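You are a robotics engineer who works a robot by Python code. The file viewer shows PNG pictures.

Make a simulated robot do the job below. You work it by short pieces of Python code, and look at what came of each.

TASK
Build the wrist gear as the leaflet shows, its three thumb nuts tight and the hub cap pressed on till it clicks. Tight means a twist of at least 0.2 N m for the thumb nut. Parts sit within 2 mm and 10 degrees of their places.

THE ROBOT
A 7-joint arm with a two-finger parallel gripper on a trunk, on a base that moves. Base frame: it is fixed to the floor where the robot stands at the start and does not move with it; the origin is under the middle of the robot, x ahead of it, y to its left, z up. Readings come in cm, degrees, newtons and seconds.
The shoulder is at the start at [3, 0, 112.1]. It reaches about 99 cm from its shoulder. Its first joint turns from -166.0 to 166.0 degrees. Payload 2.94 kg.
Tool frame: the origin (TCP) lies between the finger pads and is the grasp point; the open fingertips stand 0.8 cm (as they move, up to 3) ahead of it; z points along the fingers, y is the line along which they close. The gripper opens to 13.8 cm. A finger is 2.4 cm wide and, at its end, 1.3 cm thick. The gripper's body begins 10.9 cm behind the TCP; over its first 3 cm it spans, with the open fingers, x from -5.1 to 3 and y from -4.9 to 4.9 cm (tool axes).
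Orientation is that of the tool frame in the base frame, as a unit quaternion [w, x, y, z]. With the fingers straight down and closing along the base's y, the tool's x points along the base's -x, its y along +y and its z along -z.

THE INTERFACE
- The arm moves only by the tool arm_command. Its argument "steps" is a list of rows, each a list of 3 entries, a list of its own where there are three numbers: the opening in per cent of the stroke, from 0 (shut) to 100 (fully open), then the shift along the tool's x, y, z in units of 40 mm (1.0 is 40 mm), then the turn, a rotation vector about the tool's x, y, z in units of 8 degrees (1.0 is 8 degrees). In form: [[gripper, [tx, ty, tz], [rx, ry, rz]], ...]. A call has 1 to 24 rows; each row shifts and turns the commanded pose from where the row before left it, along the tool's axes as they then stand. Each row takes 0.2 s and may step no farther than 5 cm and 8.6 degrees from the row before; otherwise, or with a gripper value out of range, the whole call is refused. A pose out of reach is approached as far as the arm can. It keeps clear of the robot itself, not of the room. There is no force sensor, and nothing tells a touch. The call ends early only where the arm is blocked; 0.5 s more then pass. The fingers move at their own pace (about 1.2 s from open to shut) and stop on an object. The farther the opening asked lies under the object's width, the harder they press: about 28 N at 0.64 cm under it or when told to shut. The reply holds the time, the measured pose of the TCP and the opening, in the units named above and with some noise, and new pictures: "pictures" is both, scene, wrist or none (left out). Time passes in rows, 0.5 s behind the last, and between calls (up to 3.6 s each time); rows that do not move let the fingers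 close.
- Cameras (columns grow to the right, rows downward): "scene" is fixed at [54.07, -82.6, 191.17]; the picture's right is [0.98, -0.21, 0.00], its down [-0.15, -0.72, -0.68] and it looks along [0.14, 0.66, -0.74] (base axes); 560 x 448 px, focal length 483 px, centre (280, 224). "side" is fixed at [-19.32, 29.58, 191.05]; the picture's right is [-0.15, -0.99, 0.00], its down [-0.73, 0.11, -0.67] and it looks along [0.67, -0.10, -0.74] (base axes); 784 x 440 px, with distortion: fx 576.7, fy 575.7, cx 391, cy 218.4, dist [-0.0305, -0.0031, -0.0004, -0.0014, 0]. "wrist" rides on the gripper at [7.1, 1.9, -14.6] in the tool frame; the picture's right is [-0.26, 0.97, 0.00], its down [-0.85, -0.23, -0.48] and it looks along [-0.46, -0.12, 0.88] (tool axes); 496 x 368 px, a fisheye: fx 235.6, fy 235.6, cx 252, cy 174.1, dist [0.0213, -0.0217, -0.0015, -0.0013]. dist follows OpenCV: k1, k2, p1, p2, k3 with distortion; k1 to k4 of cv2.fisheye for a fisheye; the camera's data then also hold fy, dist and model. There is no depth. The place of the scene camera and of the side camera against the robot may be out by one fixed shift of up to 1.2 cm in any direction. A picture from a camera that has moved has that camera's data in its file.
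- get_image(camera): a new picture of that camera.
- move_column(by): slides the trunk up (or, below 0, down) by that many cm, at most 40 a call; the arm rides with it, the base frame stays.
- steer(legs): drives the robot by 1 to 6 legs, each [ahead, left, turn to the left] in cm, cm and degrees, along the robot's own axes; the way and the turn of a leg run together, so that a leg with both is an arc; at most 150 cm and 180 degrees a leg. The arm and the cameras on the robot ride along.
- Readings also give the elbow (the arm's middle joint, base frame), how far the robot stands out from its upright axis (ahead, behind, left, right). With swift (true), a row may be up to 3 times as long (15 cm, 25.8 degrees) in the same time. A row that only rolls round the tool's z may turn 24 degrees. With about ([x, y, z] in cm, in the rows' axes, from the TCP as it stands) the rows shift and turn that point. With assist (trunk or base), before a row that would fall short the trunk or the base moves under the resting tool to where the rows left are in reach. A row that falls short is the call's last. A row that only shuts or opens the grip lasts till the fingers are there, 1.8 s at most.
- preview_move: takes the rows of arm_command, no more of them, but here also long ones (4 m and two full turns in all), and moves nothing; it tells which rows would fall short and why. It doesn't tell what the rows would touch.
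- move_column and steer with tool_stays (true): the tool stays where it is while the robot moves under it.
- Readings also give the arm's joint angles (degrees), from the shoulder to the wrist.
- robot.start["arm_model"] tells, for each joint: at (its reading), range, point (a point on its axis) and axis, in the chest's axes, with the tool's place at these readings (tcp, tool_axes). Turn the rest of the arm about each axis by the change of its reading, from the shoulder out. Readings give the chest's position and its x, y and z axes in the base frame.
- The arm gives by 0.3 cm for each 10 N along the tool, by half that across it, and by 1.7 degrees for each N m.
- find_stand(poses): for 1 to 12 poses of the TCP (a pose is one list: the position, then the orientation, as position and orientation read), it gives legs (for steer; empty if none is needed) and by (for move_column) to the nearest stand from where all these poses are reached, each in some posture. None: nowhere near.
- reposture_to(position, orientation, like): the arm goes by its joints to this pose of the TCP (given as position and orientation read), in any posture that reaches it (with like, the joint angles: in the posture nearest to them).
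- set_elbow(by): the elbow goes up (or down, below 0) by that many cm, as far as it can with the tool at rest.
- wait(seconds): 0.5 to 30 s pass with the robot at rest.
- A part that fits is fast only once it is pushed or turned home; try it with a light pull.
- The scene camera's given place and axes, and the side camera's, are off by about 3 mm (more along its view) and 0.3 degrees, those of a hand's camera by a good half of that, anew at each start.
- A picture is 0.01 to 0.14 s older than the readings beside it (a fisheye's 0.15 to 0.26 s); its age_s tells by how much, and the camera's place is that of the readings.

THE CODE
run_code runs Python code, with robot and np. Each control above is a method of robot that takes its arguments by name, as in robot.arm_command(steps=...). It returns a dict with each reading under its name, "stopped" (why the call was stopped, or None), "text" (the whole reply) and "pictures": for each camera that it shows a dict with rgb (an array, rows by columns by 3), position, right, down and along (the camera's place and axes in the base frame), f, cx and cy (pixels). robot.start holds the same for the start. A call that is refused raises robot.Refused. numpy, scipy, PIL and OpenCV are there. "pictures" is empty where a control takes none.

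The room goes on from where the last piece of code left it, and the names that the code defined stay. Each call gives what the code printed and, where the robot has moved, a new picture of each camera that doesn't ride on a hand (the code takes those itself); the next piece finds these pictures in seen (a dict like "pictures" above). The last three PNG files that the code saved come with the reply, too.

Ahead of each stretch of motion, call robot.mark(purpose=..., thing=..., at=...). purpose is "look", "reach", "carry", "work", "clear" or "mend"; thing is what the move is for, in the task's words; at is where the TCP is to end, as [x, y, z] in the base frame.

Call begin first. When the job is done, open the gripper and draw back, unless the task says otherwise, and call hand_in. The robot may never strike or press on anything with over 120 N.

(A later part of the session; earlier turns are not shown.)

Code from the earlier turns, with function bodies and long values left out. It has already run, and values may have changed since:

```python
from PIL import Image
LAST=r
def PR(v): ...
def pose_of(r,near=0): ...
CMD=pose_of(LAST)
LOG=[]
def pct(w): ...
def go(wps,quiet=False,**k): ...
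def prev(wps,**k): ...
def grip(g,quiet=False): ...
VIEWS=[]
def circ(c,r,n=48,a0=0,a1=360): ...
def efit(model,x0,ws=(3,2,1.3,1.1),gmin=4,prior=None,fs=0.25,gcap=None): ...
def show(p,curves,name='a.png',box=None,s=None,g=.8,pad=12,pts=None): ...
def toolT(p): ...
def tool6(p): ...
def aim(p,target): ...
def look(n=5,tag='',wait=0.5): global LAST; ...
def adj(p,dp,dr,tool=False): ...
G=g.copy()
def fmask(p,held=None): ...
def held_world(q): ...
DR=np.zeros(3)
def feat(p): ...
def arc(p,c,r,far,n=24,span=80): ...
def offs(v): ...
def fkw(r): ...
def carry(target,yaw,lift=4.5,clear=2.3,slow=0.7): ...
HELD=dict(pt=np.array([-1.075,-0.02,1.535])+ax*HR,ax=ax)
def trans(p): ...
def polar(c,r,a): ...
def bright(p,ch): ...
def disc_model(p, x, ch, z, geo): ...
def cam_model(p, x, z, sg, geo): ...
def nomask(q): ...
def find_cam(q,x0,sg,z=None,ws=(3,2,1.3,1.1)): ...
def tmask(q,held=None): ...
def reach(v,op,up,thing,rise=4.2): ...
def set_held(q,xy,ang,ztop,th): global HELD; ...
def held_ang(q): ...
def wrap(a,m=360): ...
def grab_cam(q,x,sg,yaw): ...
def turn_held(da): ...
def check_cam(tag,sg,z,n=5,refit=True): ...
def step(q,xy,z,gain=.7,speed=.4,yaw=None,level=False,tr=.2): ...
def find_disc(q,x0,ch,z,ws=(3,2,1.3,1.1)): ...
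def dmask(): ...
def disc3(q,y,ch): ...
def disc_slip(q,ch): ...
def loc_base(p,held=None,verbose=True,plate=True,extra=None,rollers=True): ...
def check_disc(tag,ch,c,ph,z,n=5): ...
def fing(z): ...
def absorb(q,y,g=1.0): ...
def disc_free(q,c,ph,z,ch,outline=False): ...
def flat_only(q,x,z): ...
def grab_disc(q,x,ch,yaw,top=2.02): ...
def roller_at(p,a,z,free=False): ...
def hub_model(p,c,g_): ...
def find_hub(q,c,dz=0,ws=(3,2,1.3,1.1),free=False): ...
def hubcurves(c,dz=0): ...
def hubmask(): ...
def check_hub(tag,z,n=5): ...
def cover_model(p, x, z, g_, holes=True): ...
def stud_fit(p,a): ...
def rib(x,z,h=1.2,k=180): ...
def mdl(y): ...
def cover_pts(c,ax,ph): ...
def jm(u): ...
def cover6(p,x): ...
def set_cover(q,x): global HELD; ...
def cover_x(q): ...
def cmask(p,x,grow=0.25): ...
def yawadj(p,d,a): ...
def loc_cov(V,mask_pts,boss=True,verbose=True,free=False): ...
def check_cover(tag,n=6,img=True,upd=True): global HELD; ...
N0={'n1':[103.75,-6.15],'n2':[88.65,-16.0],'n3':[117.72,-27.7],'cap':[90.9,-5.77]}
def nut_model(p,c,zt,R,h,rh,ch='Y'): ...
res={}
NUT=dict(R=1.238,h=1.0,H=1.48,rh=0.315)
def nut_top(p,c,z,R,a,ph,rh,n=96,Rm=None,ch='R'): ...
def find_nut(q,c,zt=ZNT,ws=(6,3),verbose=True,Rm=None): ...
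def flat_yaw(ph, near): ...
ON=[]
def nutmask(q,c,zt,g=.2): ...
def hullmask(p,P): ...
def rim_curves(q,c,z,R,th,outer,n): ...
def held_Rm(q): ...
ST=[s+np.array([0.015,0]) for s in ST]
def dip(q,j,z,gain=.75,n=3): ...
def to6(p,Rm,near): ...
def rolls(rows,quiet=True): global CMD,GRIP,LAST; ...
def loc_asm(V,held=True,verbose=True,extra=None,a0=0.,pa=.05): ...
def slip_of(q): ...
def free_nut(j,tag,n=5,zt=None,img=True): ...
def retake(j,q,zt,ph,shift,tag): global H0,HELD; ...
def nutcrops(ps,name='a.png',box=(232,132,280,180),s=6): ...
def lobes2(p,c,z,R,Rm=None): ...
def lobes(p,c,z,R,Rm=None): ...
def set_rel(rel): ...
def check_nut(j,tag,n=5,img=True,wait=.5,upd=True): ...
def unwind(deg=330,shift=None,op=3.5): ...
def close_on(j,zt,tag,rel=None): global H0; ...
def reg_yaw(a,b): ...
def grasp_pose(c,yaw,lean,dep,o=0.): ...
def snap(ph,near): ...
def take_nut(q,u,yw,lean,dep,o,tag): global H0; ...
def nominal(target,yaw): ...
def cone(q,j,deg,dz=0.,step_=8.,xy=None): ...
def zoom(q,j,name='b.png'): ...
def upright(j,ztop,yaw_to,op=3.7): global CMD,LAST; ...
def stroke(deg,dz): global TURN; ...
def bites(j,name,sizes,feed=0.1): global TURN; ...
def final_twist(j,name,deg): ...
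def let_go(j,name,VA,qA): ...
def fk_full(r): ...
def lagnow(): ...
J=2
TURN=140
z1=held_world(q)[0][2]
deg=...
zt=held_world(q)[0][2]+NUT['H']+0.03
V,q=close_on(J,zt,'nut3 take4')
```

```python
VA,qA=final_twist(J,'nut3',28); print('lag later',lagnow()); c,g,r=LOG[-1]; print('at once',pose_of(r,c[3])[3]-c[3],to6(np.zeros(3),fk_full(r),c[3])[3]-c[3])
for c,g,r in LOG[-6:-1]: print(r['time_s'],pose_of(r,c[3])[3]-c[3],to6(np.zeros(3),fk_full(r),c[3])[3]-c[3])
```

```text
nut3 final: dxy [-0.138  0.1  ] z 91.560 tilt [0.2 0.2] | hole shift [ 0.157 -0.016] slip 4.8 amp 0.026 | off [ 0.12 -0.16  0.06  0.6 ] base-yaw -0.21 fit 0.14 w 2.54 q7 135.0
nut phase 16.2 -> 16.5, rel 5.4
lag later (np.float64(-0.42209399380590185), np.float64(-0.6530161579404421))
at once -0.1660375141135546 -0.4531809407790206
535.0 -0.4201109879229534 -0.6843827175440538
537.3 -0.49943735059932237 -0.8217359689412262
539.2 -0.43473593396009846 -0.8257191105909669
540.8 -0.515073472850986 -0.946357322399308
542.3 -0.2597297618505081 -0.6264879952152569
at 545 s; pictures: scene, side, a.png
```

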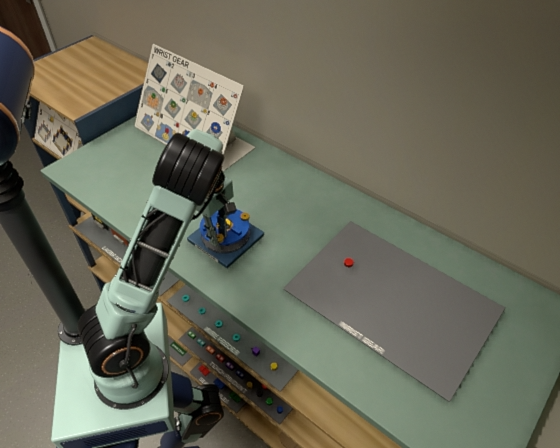

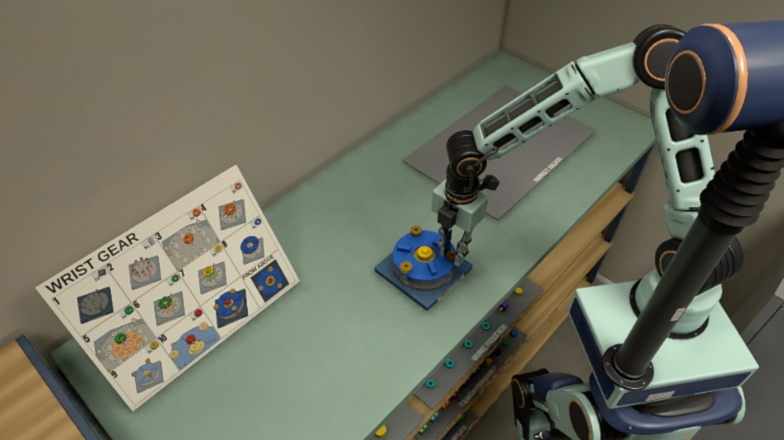

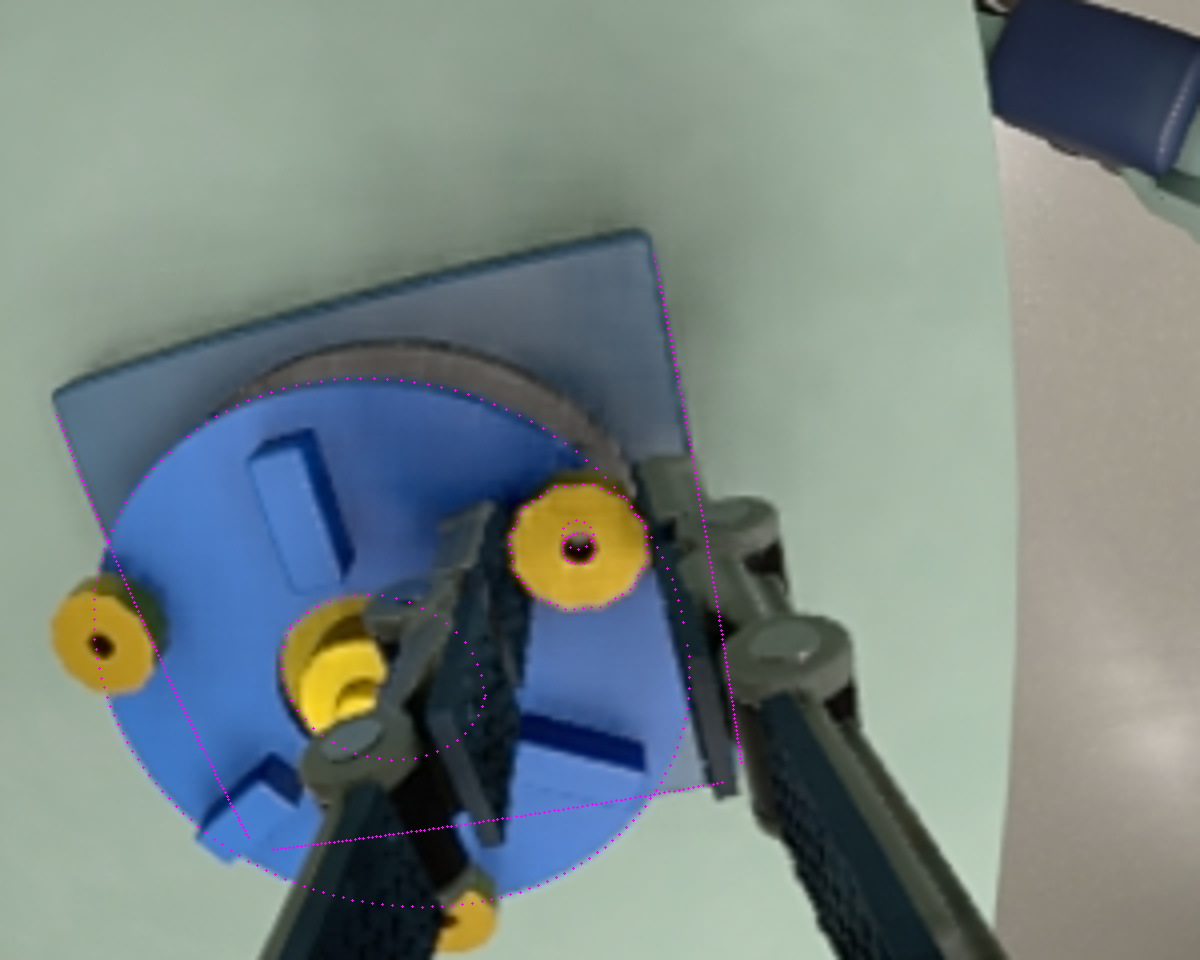

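```python
for deg in (12,16):
    VA,qA=final_twist(J,'nut3',deg); c,g,r=LOG[-1]; print('lag at once %.2f %.2f later %.2f %.2f'%(pose_of(r,c[3])[3]-c[3],to6(np.zeros(3),fk_full(r),c[3])[3]-c[3],*lagnow()))
```

```text
nut3 final: dxy [-0.076  0.078] z 91.551 tilt [ 0.1 -0.1] | hole shift [ 0.105 -0.013] slip -14.9 amp 0.027 | off [ 0.07 -0.15  0.07  0.38] base-yaw 0.11 fit 0.14 w 2.59 q7 145.2
nut phase 16.5 -> 15.0, rel 15.7
lag at once -0.27 -0.51 later -0.42 -0.67
nut3 final: dxy [-0.098  0.07 ] z 91.562 tilt [0.2 0. ] | hole shift [ 0.073 -0.02 ] slip 0.7 amp 0.025 | off [ 0.14 -0.14  0.06  0.59] base-yaw -0.53 fit 0.12 w 2.50 q7 158.5
nut phase 15.0 -> 14.4, rel 1.3
lag at once 0.31 -0.10 later -0.10 -0.29
at 549 s; pictures: scene, side, a.png
```

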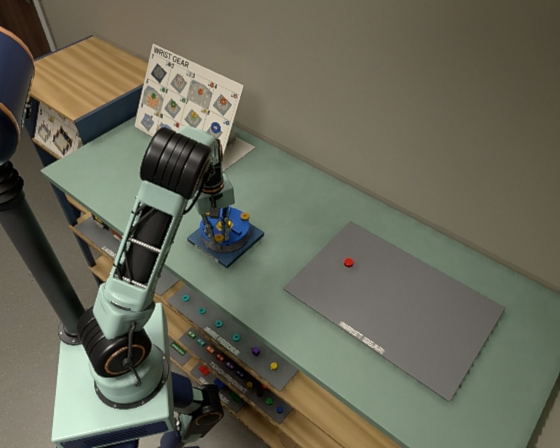

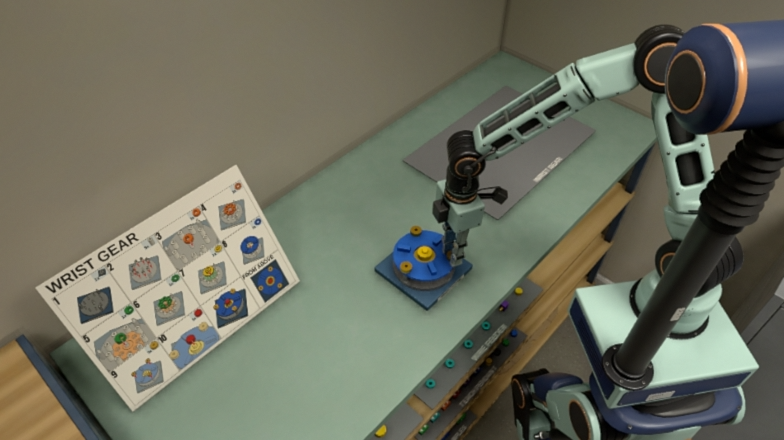

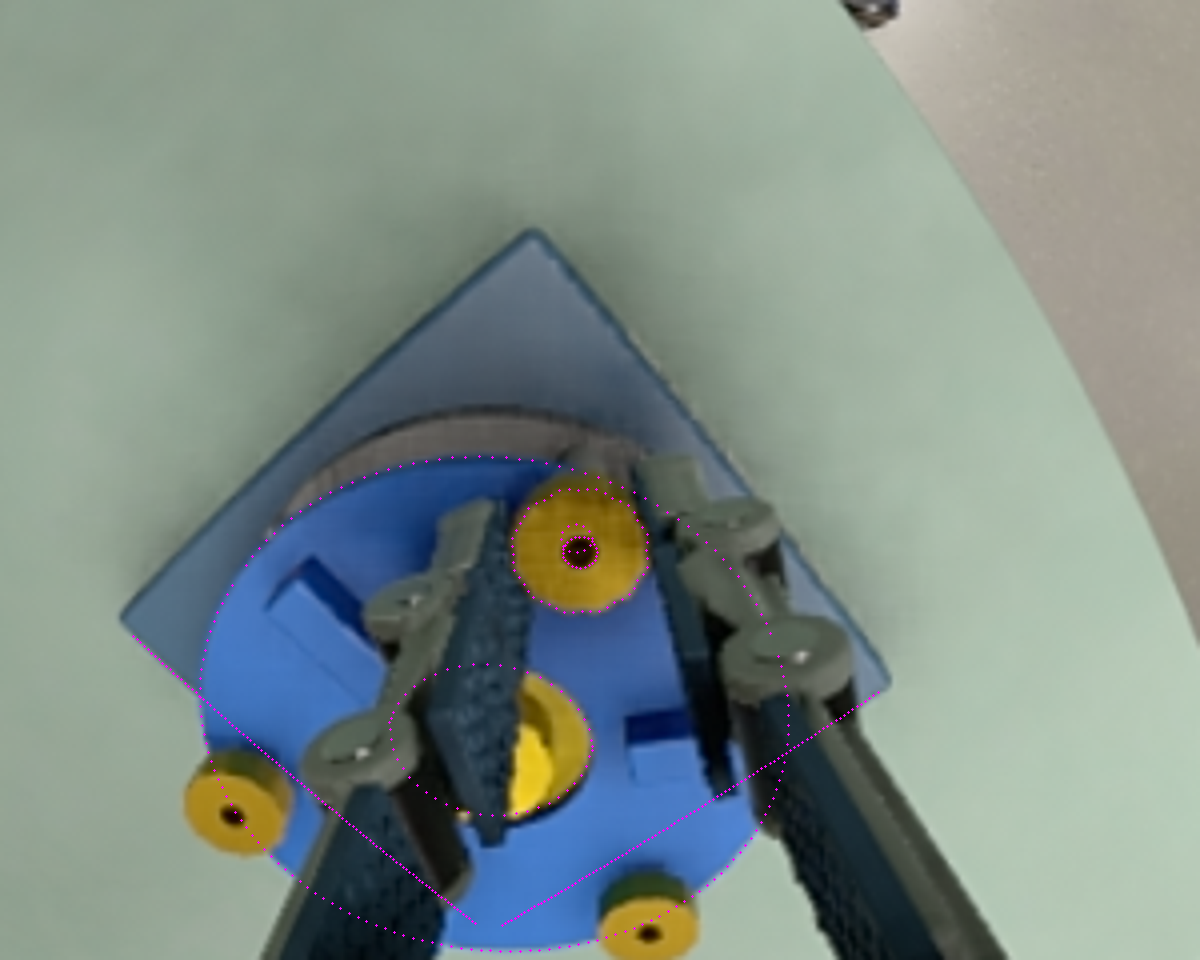

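```python
V,q=let_go(J,'nut3',VA,qA); print('lag',lagnow()); ON.append(2)
# hub boss and nub from several views, localised on the assembly
use=[p for p in VIEWS if p['tag'] in ('cover released','nut1 hover','nut1 92.0','nut1 -90','nut1 -330','nut1 -669','nut2 -180','nut2 -515','nut2 -1481','nut2 done','nut3 hover','nut3 dip')]
QS=[]
for p in use:
    on=list(ON); ON[:]=[0,1,2] ; qq=loc_asm(p,held=False,verbose=False); ON[:]=on; QS.append(qq)
def hm(w):
    o=[]
    for qq in QS: o+=[(qq,qq['L'],*circ([w[0],w[1],w[2]],w[3],24),1),(qq,qq['L'],*circ([w[0],w[1],w[4]],w[5],40),1)]
    return o
w_,e,n=efit(hm,np.array([G[0]+.03,G[1],92.7,.58,92.25,1.56]),ws=(3,2,1.3,1.1)); print('hub',w_,w_[:2]-G[:2],e,n)
ims=[show(qq,[m[2] for m in hm(w_)[2*i:2*i+2]],None,pad=14,s=None).resize((300,300)) for i,qq in enumerate(QS)]
W=Image.new('RGB',(1200,900))
for i,im in enumerate(ims[:12]): W.paste(im,(300*(i%4),300*(i//4)))
W.save('b.png')
```

```text
loc_asm [ 0.115  0.014  0.216 -0.36 ] med 0.114 n 86 [12, 56, 18]
nut3 done: top 93.071 R 1.287 dxy [-0.07  0.  ] phase 15.2 amp 0.025 | in tool [-0.072 -0.281  1.708] flat-off -12.4 | off [ 0.265 -0.048 -0.102  1.118 -0.35  -0.03 ] q7 158.4
spring-back 0.53 deg = 0.31 N m; q7 158.5 158.4
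lag (np.float64(-0.5177242630567207), np.float64(-0.8774148741121053))
hub [59.235 10.917 92.799  0.578 92.279  1.573] [ 0.066 -0.016] 0.13381440598880465 757
at 550 s; pictures: scene, side, a.png, b.png
```

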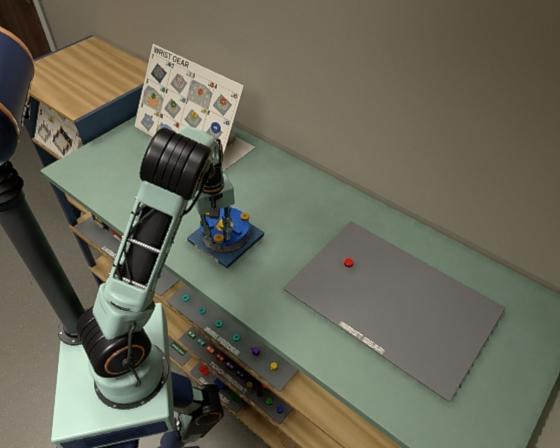

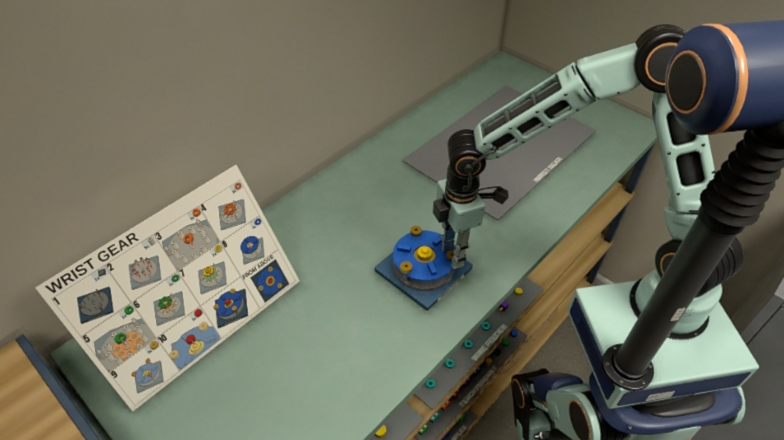

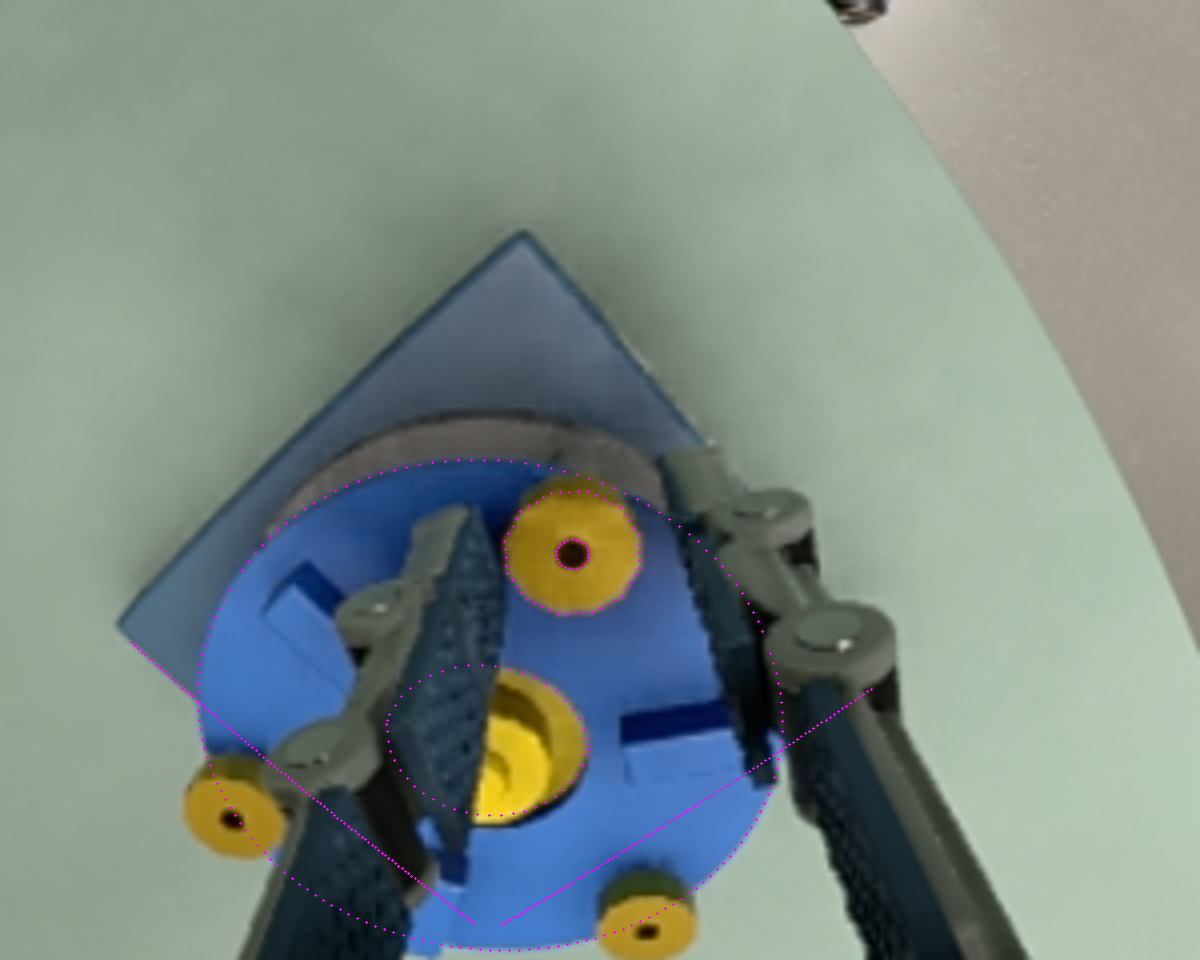

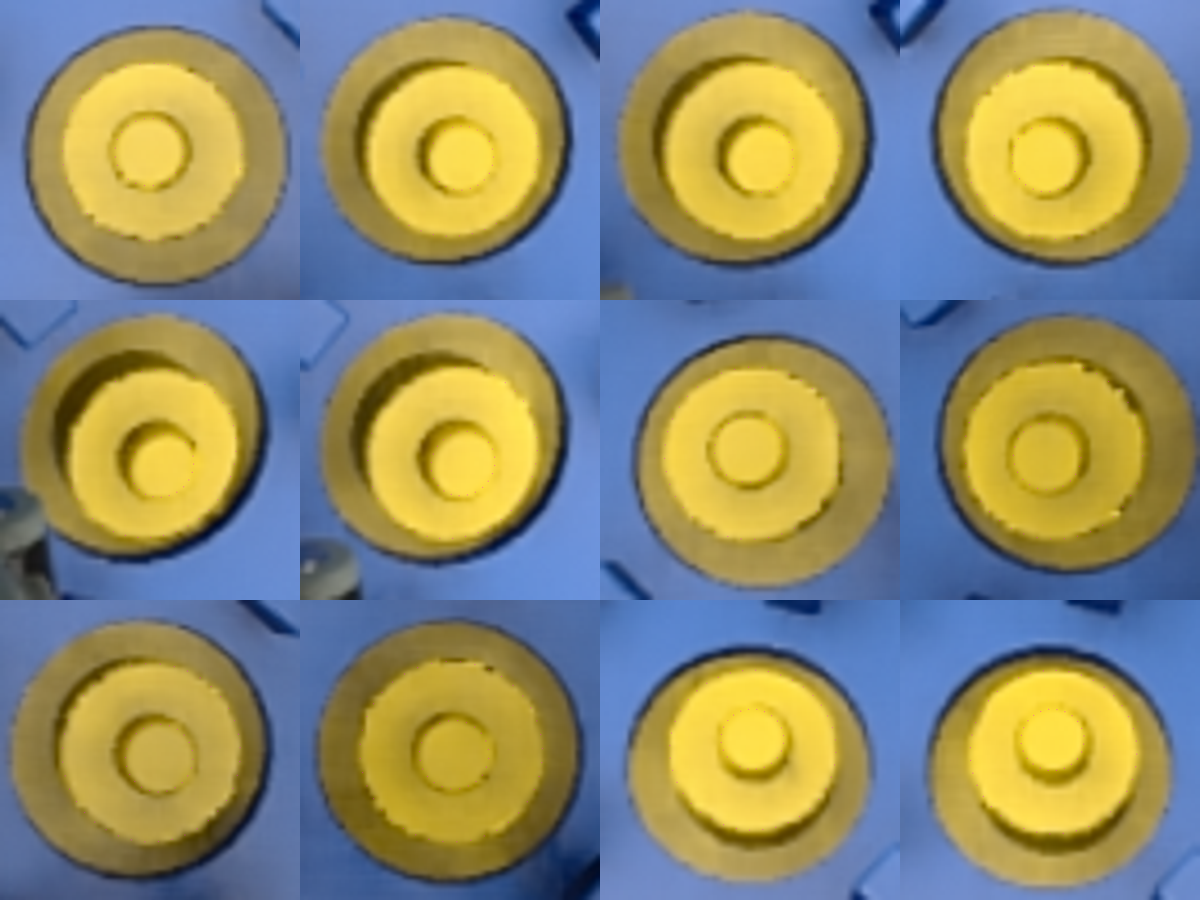

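```python
HUBC=w_[:2].copy(); ZNUB,ZBOSS=92.80,92.28; ZCAP=87.22; HCAP=ZCAP-86.05
def cap_model(p,c,zt,R,h):
    return [(p,p['RG'],*arc(p,[c[0],c[1],zt-0.05],R,True,50,85),1),(p,p['RG'],*arc(p,[c[0],c[1],zt-h],R,False,50,80),1)]
def find_cap(q,c,zt=ZCAP,ws=(8,4,2,1.2),verbose=True):
    f=lambda u: cap_model(q,u[:2],zt,u[2],HCAP)
    u,e,n=efit(f,np.r_[c[:2],1.25],ws=ws,prior=lambda u:np.r_[(u[2]-1.25)*3])
    if verbose: print('cap',u,'med %.3f n %d'%(e,n))
    return u,[m[2] for m in f(u)]
v=np.array([91.05,-5.95,ZCAP-0.8+2.67,-195,0,0])
wps=reach(v,3.9,1.6,'hub cap',rise=3.2); wps[-1]=(wps[-1][0]+[-0.2,0.1,-0.1,0,0,0],None,2.0)
prev(wps); go(wps)
V=look(5,'cap hover'); feat(V); V['mask']=fmask(V,None); q=adj(V,np.zeros(3),DR)
u,cv=find_cap(q,N0['cap']); tp,R=toolT(q); print(tool6(q),'cap in tool',R.T@(np.r_[u[:2],ZCAP]-tp),'read z',LAST['position'][2],fkw(LAST)[2])
show(q,cv,'a.png',box=(190,90,330,210),s=8)
```

```text
13 rows; every row is in reach
t 553.3 meas [  90.92    -6.      90.86  -195.629   -0.067   -0.356] err [-0.13  -0.05   0.071 -0.629 -0.067 -0.356] w 3.98 q [1.4, 61.0, 51.3, 68.9, 133.6, -70.1, 65.2] chest [31.47, -32.57, 112.07]
cap [90.712 -5.921  1.16 ] med 0.352 n 100
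[  90.837   -6.266   90.883 -195.766   -0.07    -0.378] cap in tool [-0.218 -0.274  3.664] read z 90.88 90.93134295602964
at 554 s; pictures: scene, side, a.png
```

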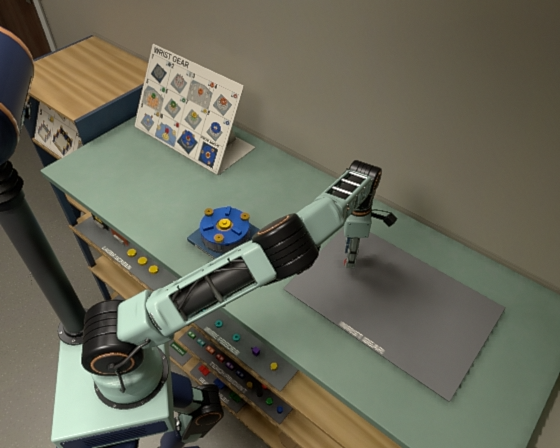

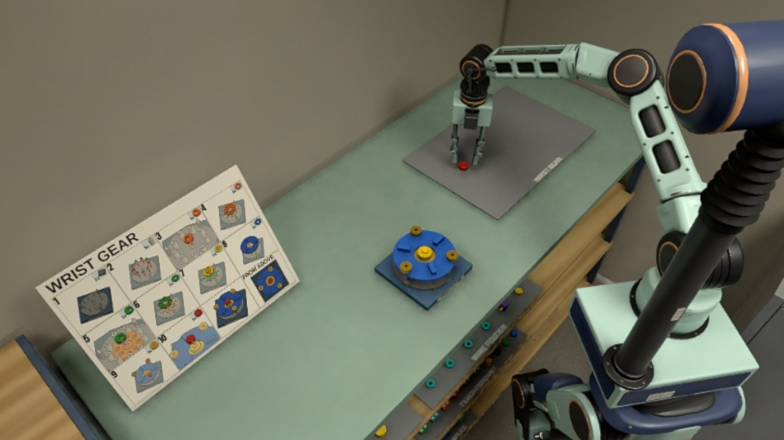

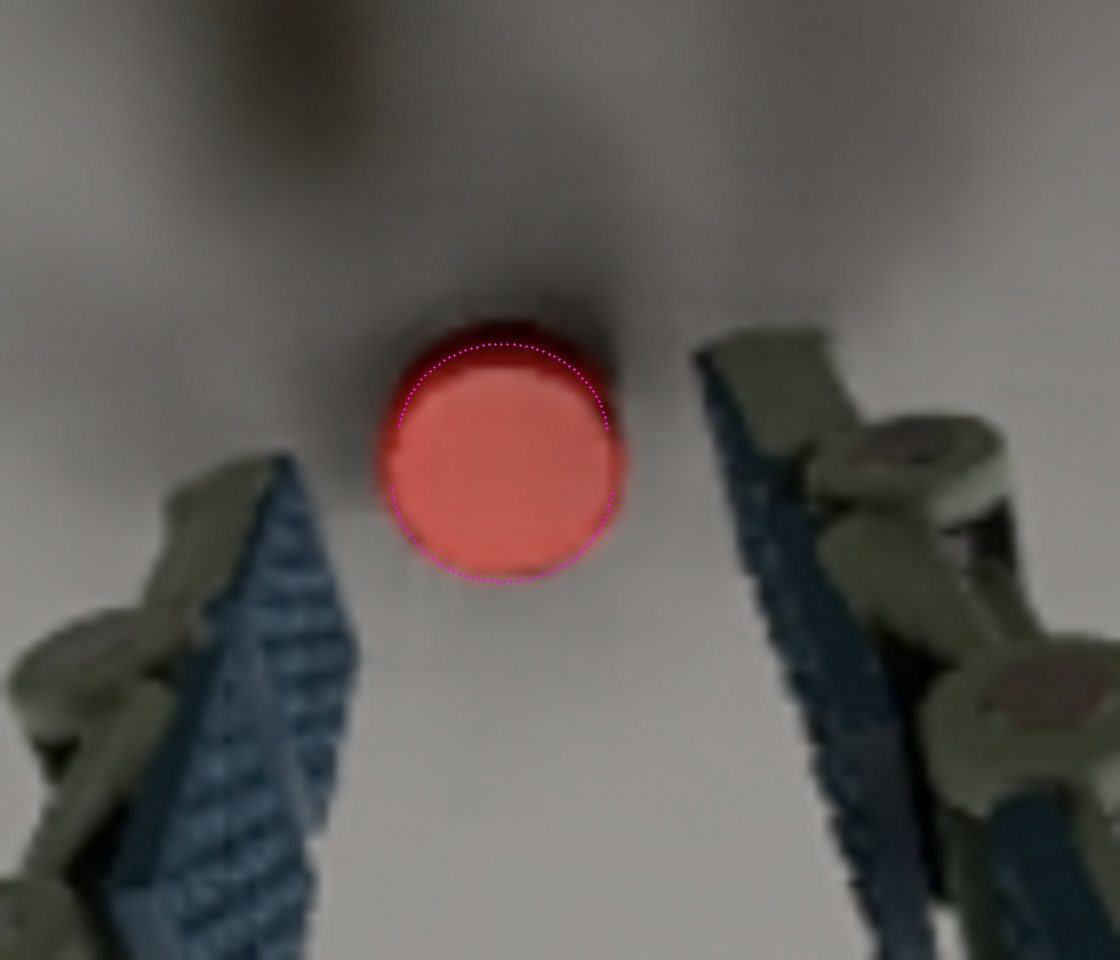

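```python
def cap_model(p,c,zt,R,rt,h):
    p['G_']=p['rgb'][...,1].astype(float) if 'G_' not in p else p['G_']; g=p['G_']
    return [(p,g,*arc(p,[c[0],c[1],zt],rt,False,50,95),1),(p,g,*arc(p,[c[0],c[1],zt-0.1],R,True,50,85),-1),(p,g,*arc(p,[c[0],c[1],zt-h],R,False,50,85),-1)]
def find_cap(q,c,zt=ZCAP,ws=(4,2.5,1.5,1.1),verbose=True,free=False):
    f=lambda u: cap_model(q,u[:2],zt,u[2],u[3],u[4])
    k=1 if free else 10
    u,e,n=efit(f,np.r_[c[:2],CAPG],ws=ws,prior=lambda u:(u[2:]-CAPG)*k)
    if verbose: print('cap',u,'med %.3f n %d'%(e,n),[int((w>0).sum()) for w in efit.W])
    return u,[m[2] for m in f(u)]
CAPG=np.array([1.28,1.17,1.15])
u,cv=find_cap(q,u,free=True); print('cap in tool',R.T@(np.r_[u[:2],ZCAP]-tp))
show(q,cv,'a.png',box=(225,120,285,175),s=16)
for r_ in res['cap']:
    p=dict(VIEWS[r_[0]]); p['mask']=np.zeros(p['R'].shape,bool); qq=adj(p,np.zeros(3),DR)
    uu,_=find_cap(qq,r_[3],free=True,verbose=False); print(r_[0],'d %.0f el %.0f'%(r_[1],r_[2]),uu)
```

```text
cap [90.831 -5.993  1.295  1.153  1.181] med 0.104 n 148 [50, 50, 48]
cap in tool [-0.085 -0.237  3.664]
3 d 25 el 48 [90.853 -5.997  1.267  1.345  1.111]
4 d 26 el 51 [91.371 -5.6    1.293  1.38   1.154]
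5 d 26 el 51 [91.108 -5.721  1.278  1.394  1.193]
6 d 25 el 45 [90.947 -5.653  1.294  1.394  1.109]
32 d 20 el 66 [90.952 -5.753  1.292  1.147  1.201]
33 d 18 el 62 [90.909 -5.744  1.286  1.145  1.203]
34 d 18 el 62 [90.912 -5.752  1.285  1.145  1.205]
70 d 26 el 48 [91.187 -5.947  1.286  1.351  1.086]
71 d 25 el 45 [91.126 -5.85   1.281  1.375  1.112]
72 d 25 el 45 [91.133 -5.965  1.275  1.37   1.124]
77 d 20 el 65 [90.982 -5.732  1.291  1.141  1.199]
78 d 18 el 63 [91.124 -5.659  1.288  1.14   1.164]
83 d 18 el 78 [91.089 -5.691  1.296  1.139  1.107]
84 d 17 el 76 [91.13  -5.71   1.295  1.143  1.124]
85 d 17 el 76 [91.122 -5.711  1.297  1.14   1.069]
86 d 18 el 77 [91.232 -5.779  1.297  1.149  1.134]
99 d 26 el 44 [91.078 -5.6    1.289  1.36   1.11 ]
100 d 25 el 42 [91.155 -5.698  1.288  1.383  1.121]
101 d 25 el 42 [91.114 -5.83   1.284  1.382  1.124]
at 554 s; pictures: a.png
```

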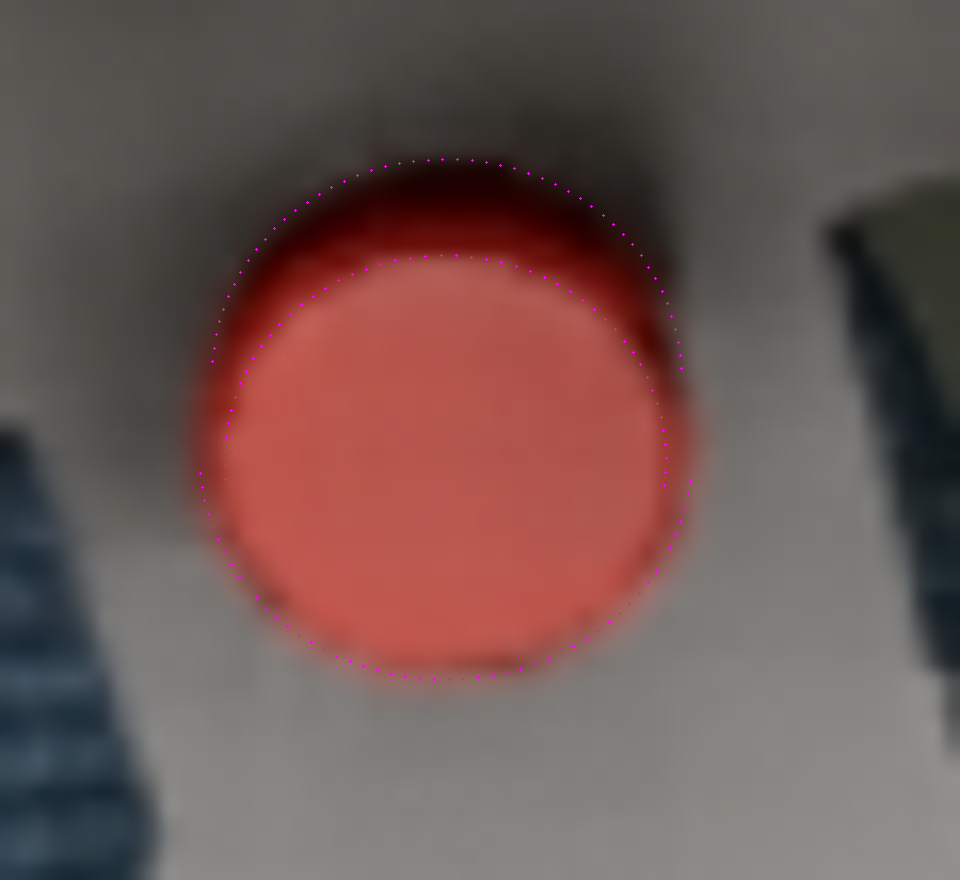

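```python
CAPG=np.array([1.295,1.15,1.18]); ZCAP=87.24; HCAP=1.19
v=np.array([0,0,0,-195,0,0.]); v[:3]=np.r_[u[:2],ZCAP]-PR(v)@np.array([-0.07,-0.03,1.90])
t=aim(q,v); t[:2]+=0.5*trans(q)[:2]; t[3:]=CMD[3:]+0.5*(t[3:]-CMD[3:]); t[2]+=0.04
a=CMD.copy(); a[:2]=t[:2]; a[2]-=.5
go([(a,None,0.6),(t,None,0.6)],blend=.4)
V=look(4,'cap low'); feat(V); V['mask']=fmask(V,None); q=adj(V,np.zeros(3),DR)
u,cv=find_cap(q,u); tp,R=toolT(q); ct=R.T@(np.r_[u[:2],ZCAP]-tp); print(tool6(q),'cap in tool',ct)
if abs(ct[1])<.25 and abs(ct[0])<.35 and 1.68<ct[2]<2.1:
    grip(pct(1.6),True)
    V=look(6,'cap gripped'); feat(V); V['mask']=fmask(V,None); q=adj(V,np.zeros(3),DR)
    u,cv=find_cap(q,u); print(tool6(q),LAST['gripper_width'],'read z',LAST['position'][2],fkw(LAST)[2])
    set_held(q,u,0,ZCAP,HCAP); H0=dict(HELD)
show(q,cv,'a.png',box=(215,120,295,185),s=14)
```

```text
t 554.9 meas [  90.9     -6.06    89.16  -195.174   -0.015    0.114] err [-0.133 -0.247  0.073 -0.557 -0.05  -0.075] w 3.98 q [0.7, 62.4, 50.4, 69.1, 132.7, -68.9, 65.5] chest [31.47, -32.58, 112.07]
cap [90.878 -6.14   1.301  1.141  1.179] med 0.122 n 144 [50, 50, 44]
[  90.793   -6.27    89.049 -195.231   -0.132    0.15 ] cap in tool [ 0.043 -0.152  1.809]
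cap [90.793 -6.085  1.306  1.134  1.194] med 0.126 n 77 [33, 27, 17]
[  90.858   -6.145   89.088 -195.259   -0.144    0.142] 2.6 read z 89.05 89.1745250561317
held {'pt': array([-0.086, -0.048,  3.038]), 'ax': array([-0.003, -0.002,  1.   ]), 'dir': array([ 0.965, -0.263,  0.002]), 'th': 1.19}
at 557 s; pictures: scene, side, a.png
```

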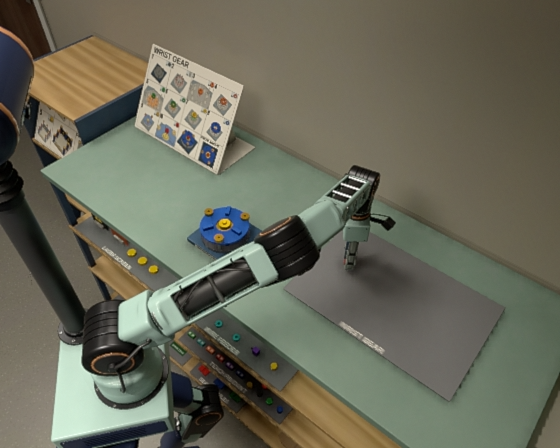

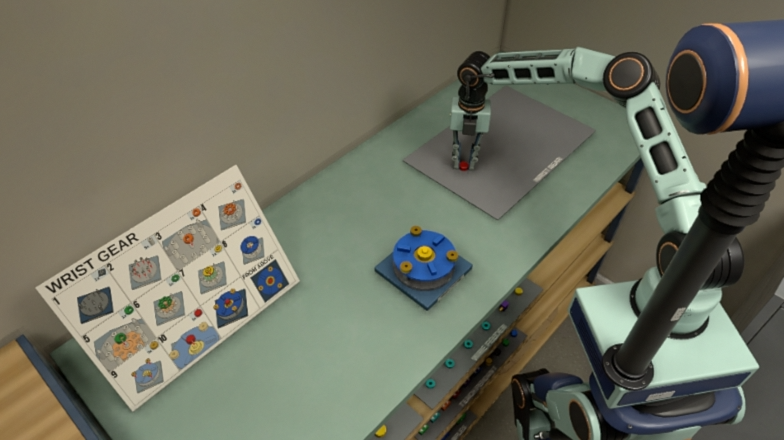

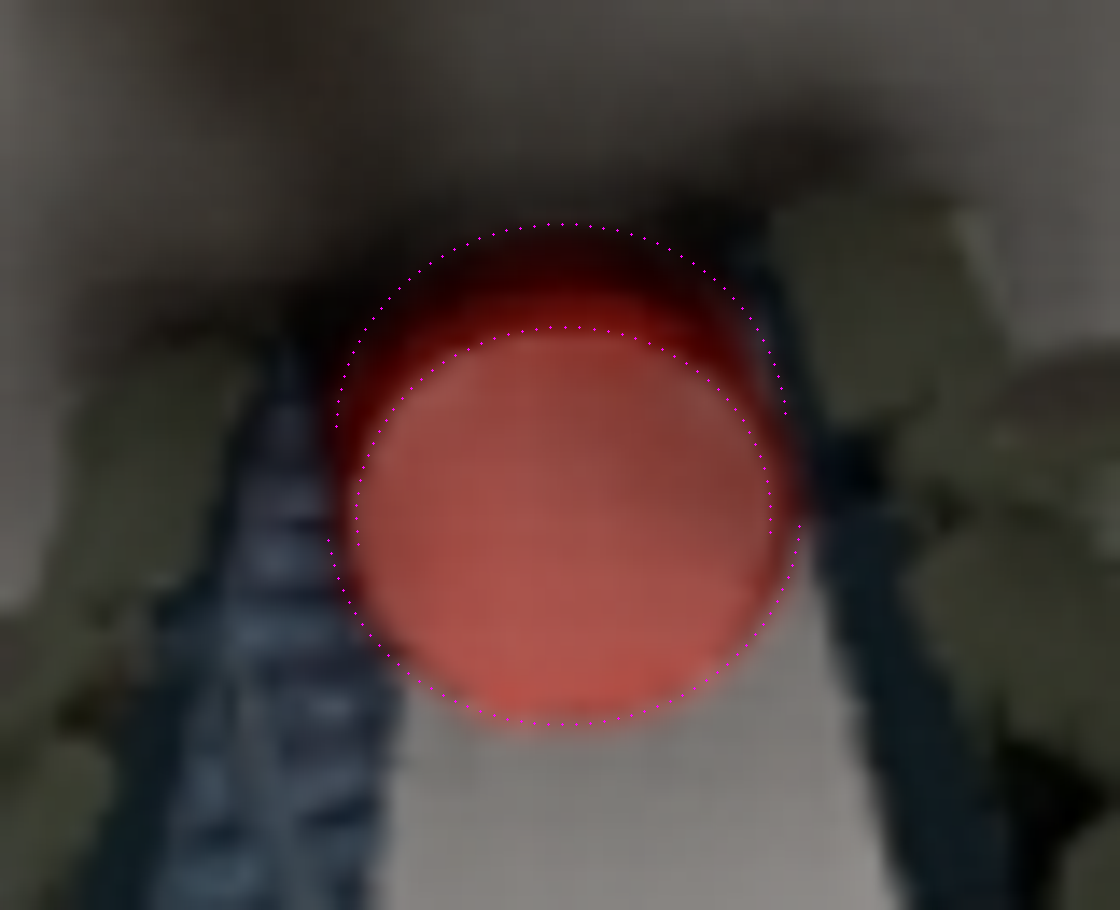

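```python
tgt=[*HUBC,ZNUB+0.55]; wps=carry(tgt,-171.5,lift=4.5); prev(wps)
robot.mark(purpose='carry',thing='hub cap',at=[*map(float,wps[-1][0][:2]),95.3])
go(wps)
def check_cap(tag,n=5,wait=.5):
    V=look(n,tag,wait); q=loc_asm(V,verbose=False); c,ax=held_world(q); top=c-ax*HELD['th']
    q['mask']=np.zeros(V['R'].shape,bool)
    u,e,n_=efit(lambda u: cap_model(q,u[:2],top[2],u[2],u[3],u[4]),np.r_[top[:2],CAPG],ws=(2.5,1.5,1.1),prior=lambda u:(u[2:]-CAPG)*10)
    tp,R=toolT(q); dlt=R.T@(np.r_[u[:2],top[2]]-top)
    print('%s: dxy %s bottom %.3f tilt %s | in-hand shift %s R %.3f %.3f | off %s base-yaw %.2f fit %.2f w %.2f read z %.2f fk %.2f cmd %.2f'%(tag,c[:2]-HUBC,c[2],np.round(np.degrees(ax[:2]),1),dlt[:2],u[2],u[3],np.round((CMD-tool6(q))[:4],2),loc_asm.d[3],loc_asm.e,LAST['gripper_width'],LAST['position'][2],fkw(LAST)[2],CMD[2]))
    show(q,[m[2] for m in cap_model(q,u,top[2],*u[2:])]+loc_asm.cv+[circ([*HUBC,ZBOSS],1.573,40)[0]],'a.png',box=(190,80,330,210),s=8)
    return V,q
V,q=check_cap('cap hover hub')
```

```text
15 rows; every row is in reach
t 560.1 meas [  59.24    10.64    96.21  -172.204    0.236    0.099] err [ 0.038 -0.143 -0.128 -0.704  0.381 -0.043] w 2.6 q [-17.0, 44.3, 61.8, 99.5, 136.6, -63.8, 85.4] chest [31.67, -32.51, 112.17]
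cap hover hub: dxy [-0.049 -0.025] bottom 93.255 tilt [-0.3 -0.1] | in-hand shift [-0.016 -0.   ] R 1.250 1.144 | off [-0.08 -0.09  0.05  0.7 ] base-yaw 0.02 fit 0.06 w 2.60 read z 96.24 fk 96.34 cmd 96.34
at 561 s; pictures: scene, side, a.png
```

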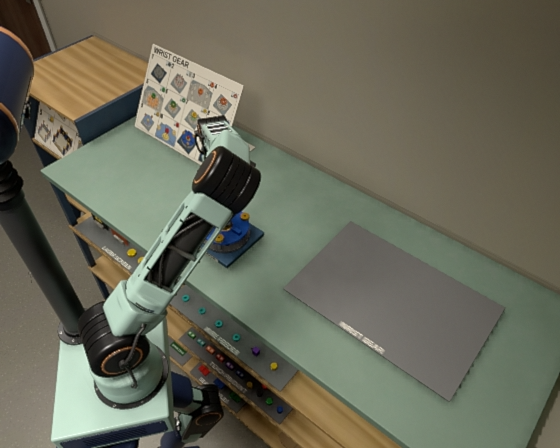

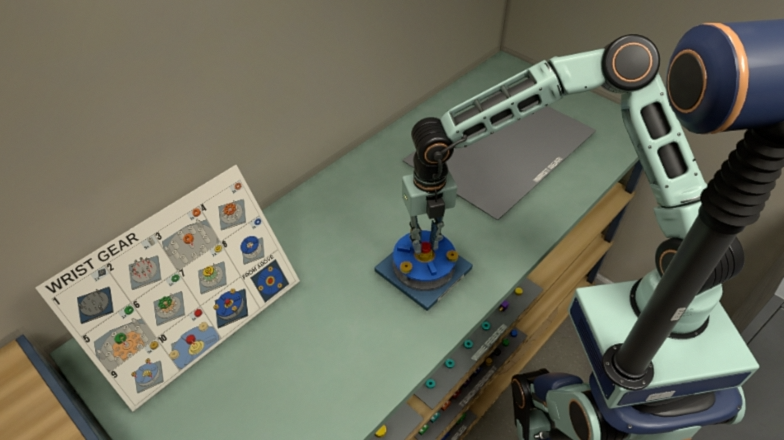

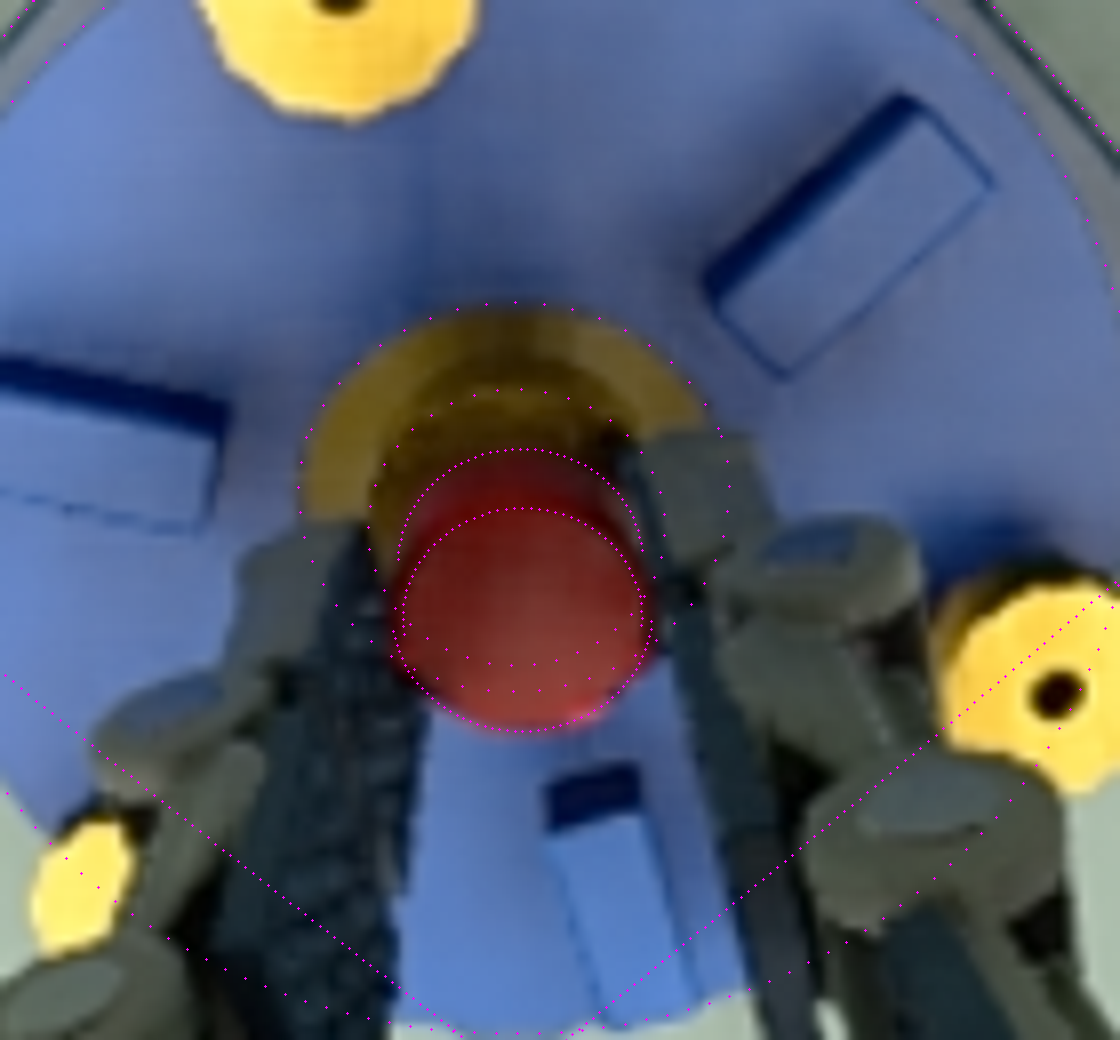

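```python
c,ax=held_world(q); t1=CMD.copy(); t1[:2]-=0.8*(c[:2]-HUBC); t1[2]+=92.42-c[2]
go([(t1,None,0.3)],quiet=True)
V,q=check_cap('cap 92.42')
```

```text
cap 92.42: dxy [-0.061 -0.056] bottom 92.442 tilt [-0.2 -0. ] | in-hand shift [0.004 0.013] R 1.479 1.130 | off [-0.03 -0.03  0.02  0.71] base-yaw 0.02 fit 0.07 w 2.60 read z 95.41 fk 95.54 cmd 95.50
at 562 s; pictures: scene, side, a.png
```

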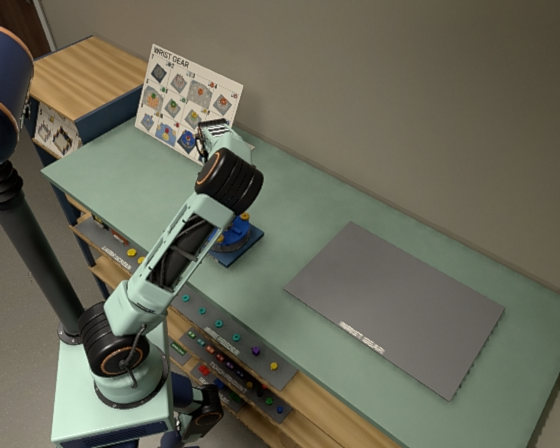

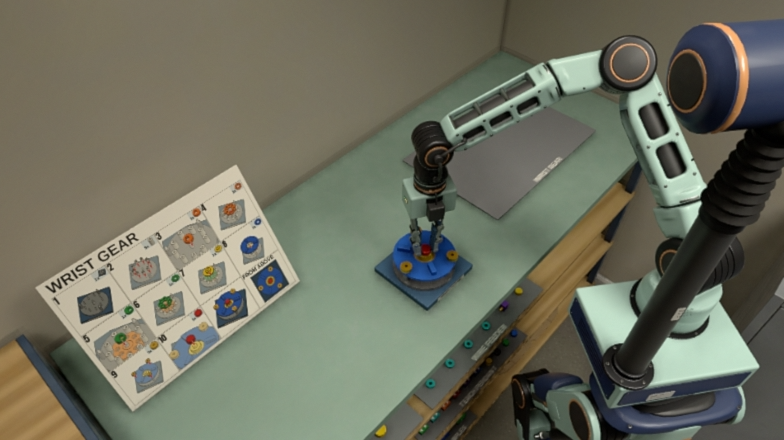

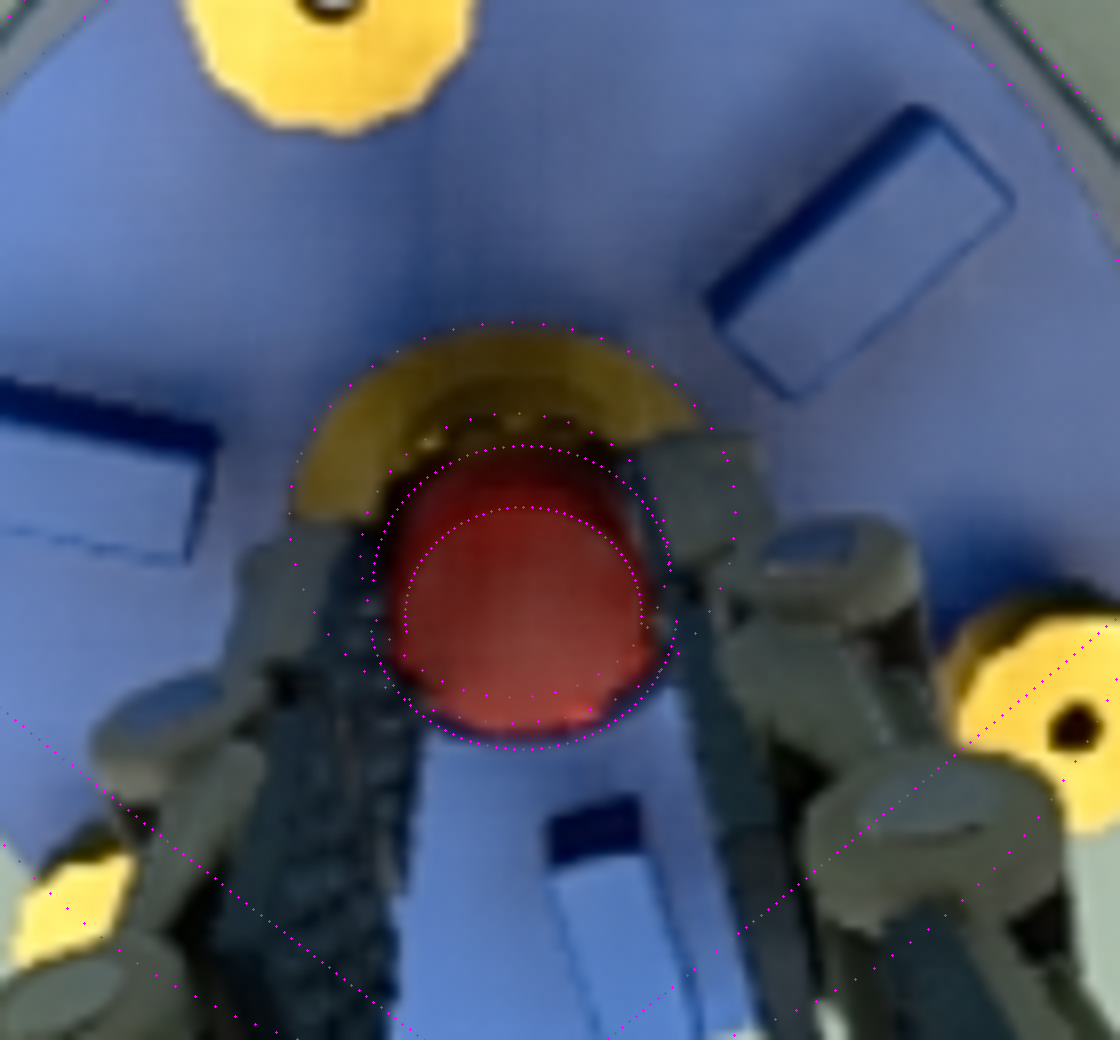

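```python
def redc(p):
    a=p['rgb'][125:185,225:290].astype(float); s=(a[...,0]-np.maximum(a[...,1],a[...,2]))/(a.sum(2)+25); m=np.clip((s-0.16)/0.06,0,1)
    yy,xx=np.mgrid[125:185,225:290]; rows=m[:,24:37].mean(1)
    return np.round([ (m*xx).sum()/m.sum(),(m*yy).sum()/m.sum(),m.sum(), 155+rows[30:].sum()],2)
print([redc(p) for p in VIEWS[-3:]])
robot.mark(purpose='work',thing='hub cap',at=[*map(float,CMD[:2]),95.25])
t1=CMD+[0.04,0.04,-0.5,0,0,0]; go([(t1,None,0.25)],quiet=True)
V,q=check_cap('cap press1'); print(redc(V))
t1=CMD+[0,0,-0.48,0,0,0]; go([(t1,None,0.25)],quiet=True)
V,q=check_cap('cap press2'); print(redc(V))
```

```text
[array([254.48, 153.65, 958.27, 171.5 ]), array([ 254.07,  152.04, 1003.04,  170.7 ]), array([ 254.13,  152.78, 1036.49,  171.51])]
cap press1: dxy [-0.033 -0.059] bottom 92.321 tilt [-0.1  0. ] | in-hand shift [-0.02   0.008] R 1.511 1.147 | off [-0.01  0.02 -0.36  0.73] base-yaw 0.02 fit 0.07 w 2.60 read z 95.24 fk 95.33 cmd 95.00
[ 254.18  153.26 1016.83  171.62]
cap press2: dxy [-0.037 -0.009] bottom 92.278 tilt [0.2 0.3] | in-hand shift [-0.017 -0.013] R 1.293 1.146 | off [ 0.01 -0.02 -0.79  0.61] base-yaw -0.03 fit 0.07 w 2.58 read z 95.20 fk 95.28 cmd 94.52
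[ 254.31  153.35 1005.9   171.61]
at 565 s; pictures: scene, side, a.png
```

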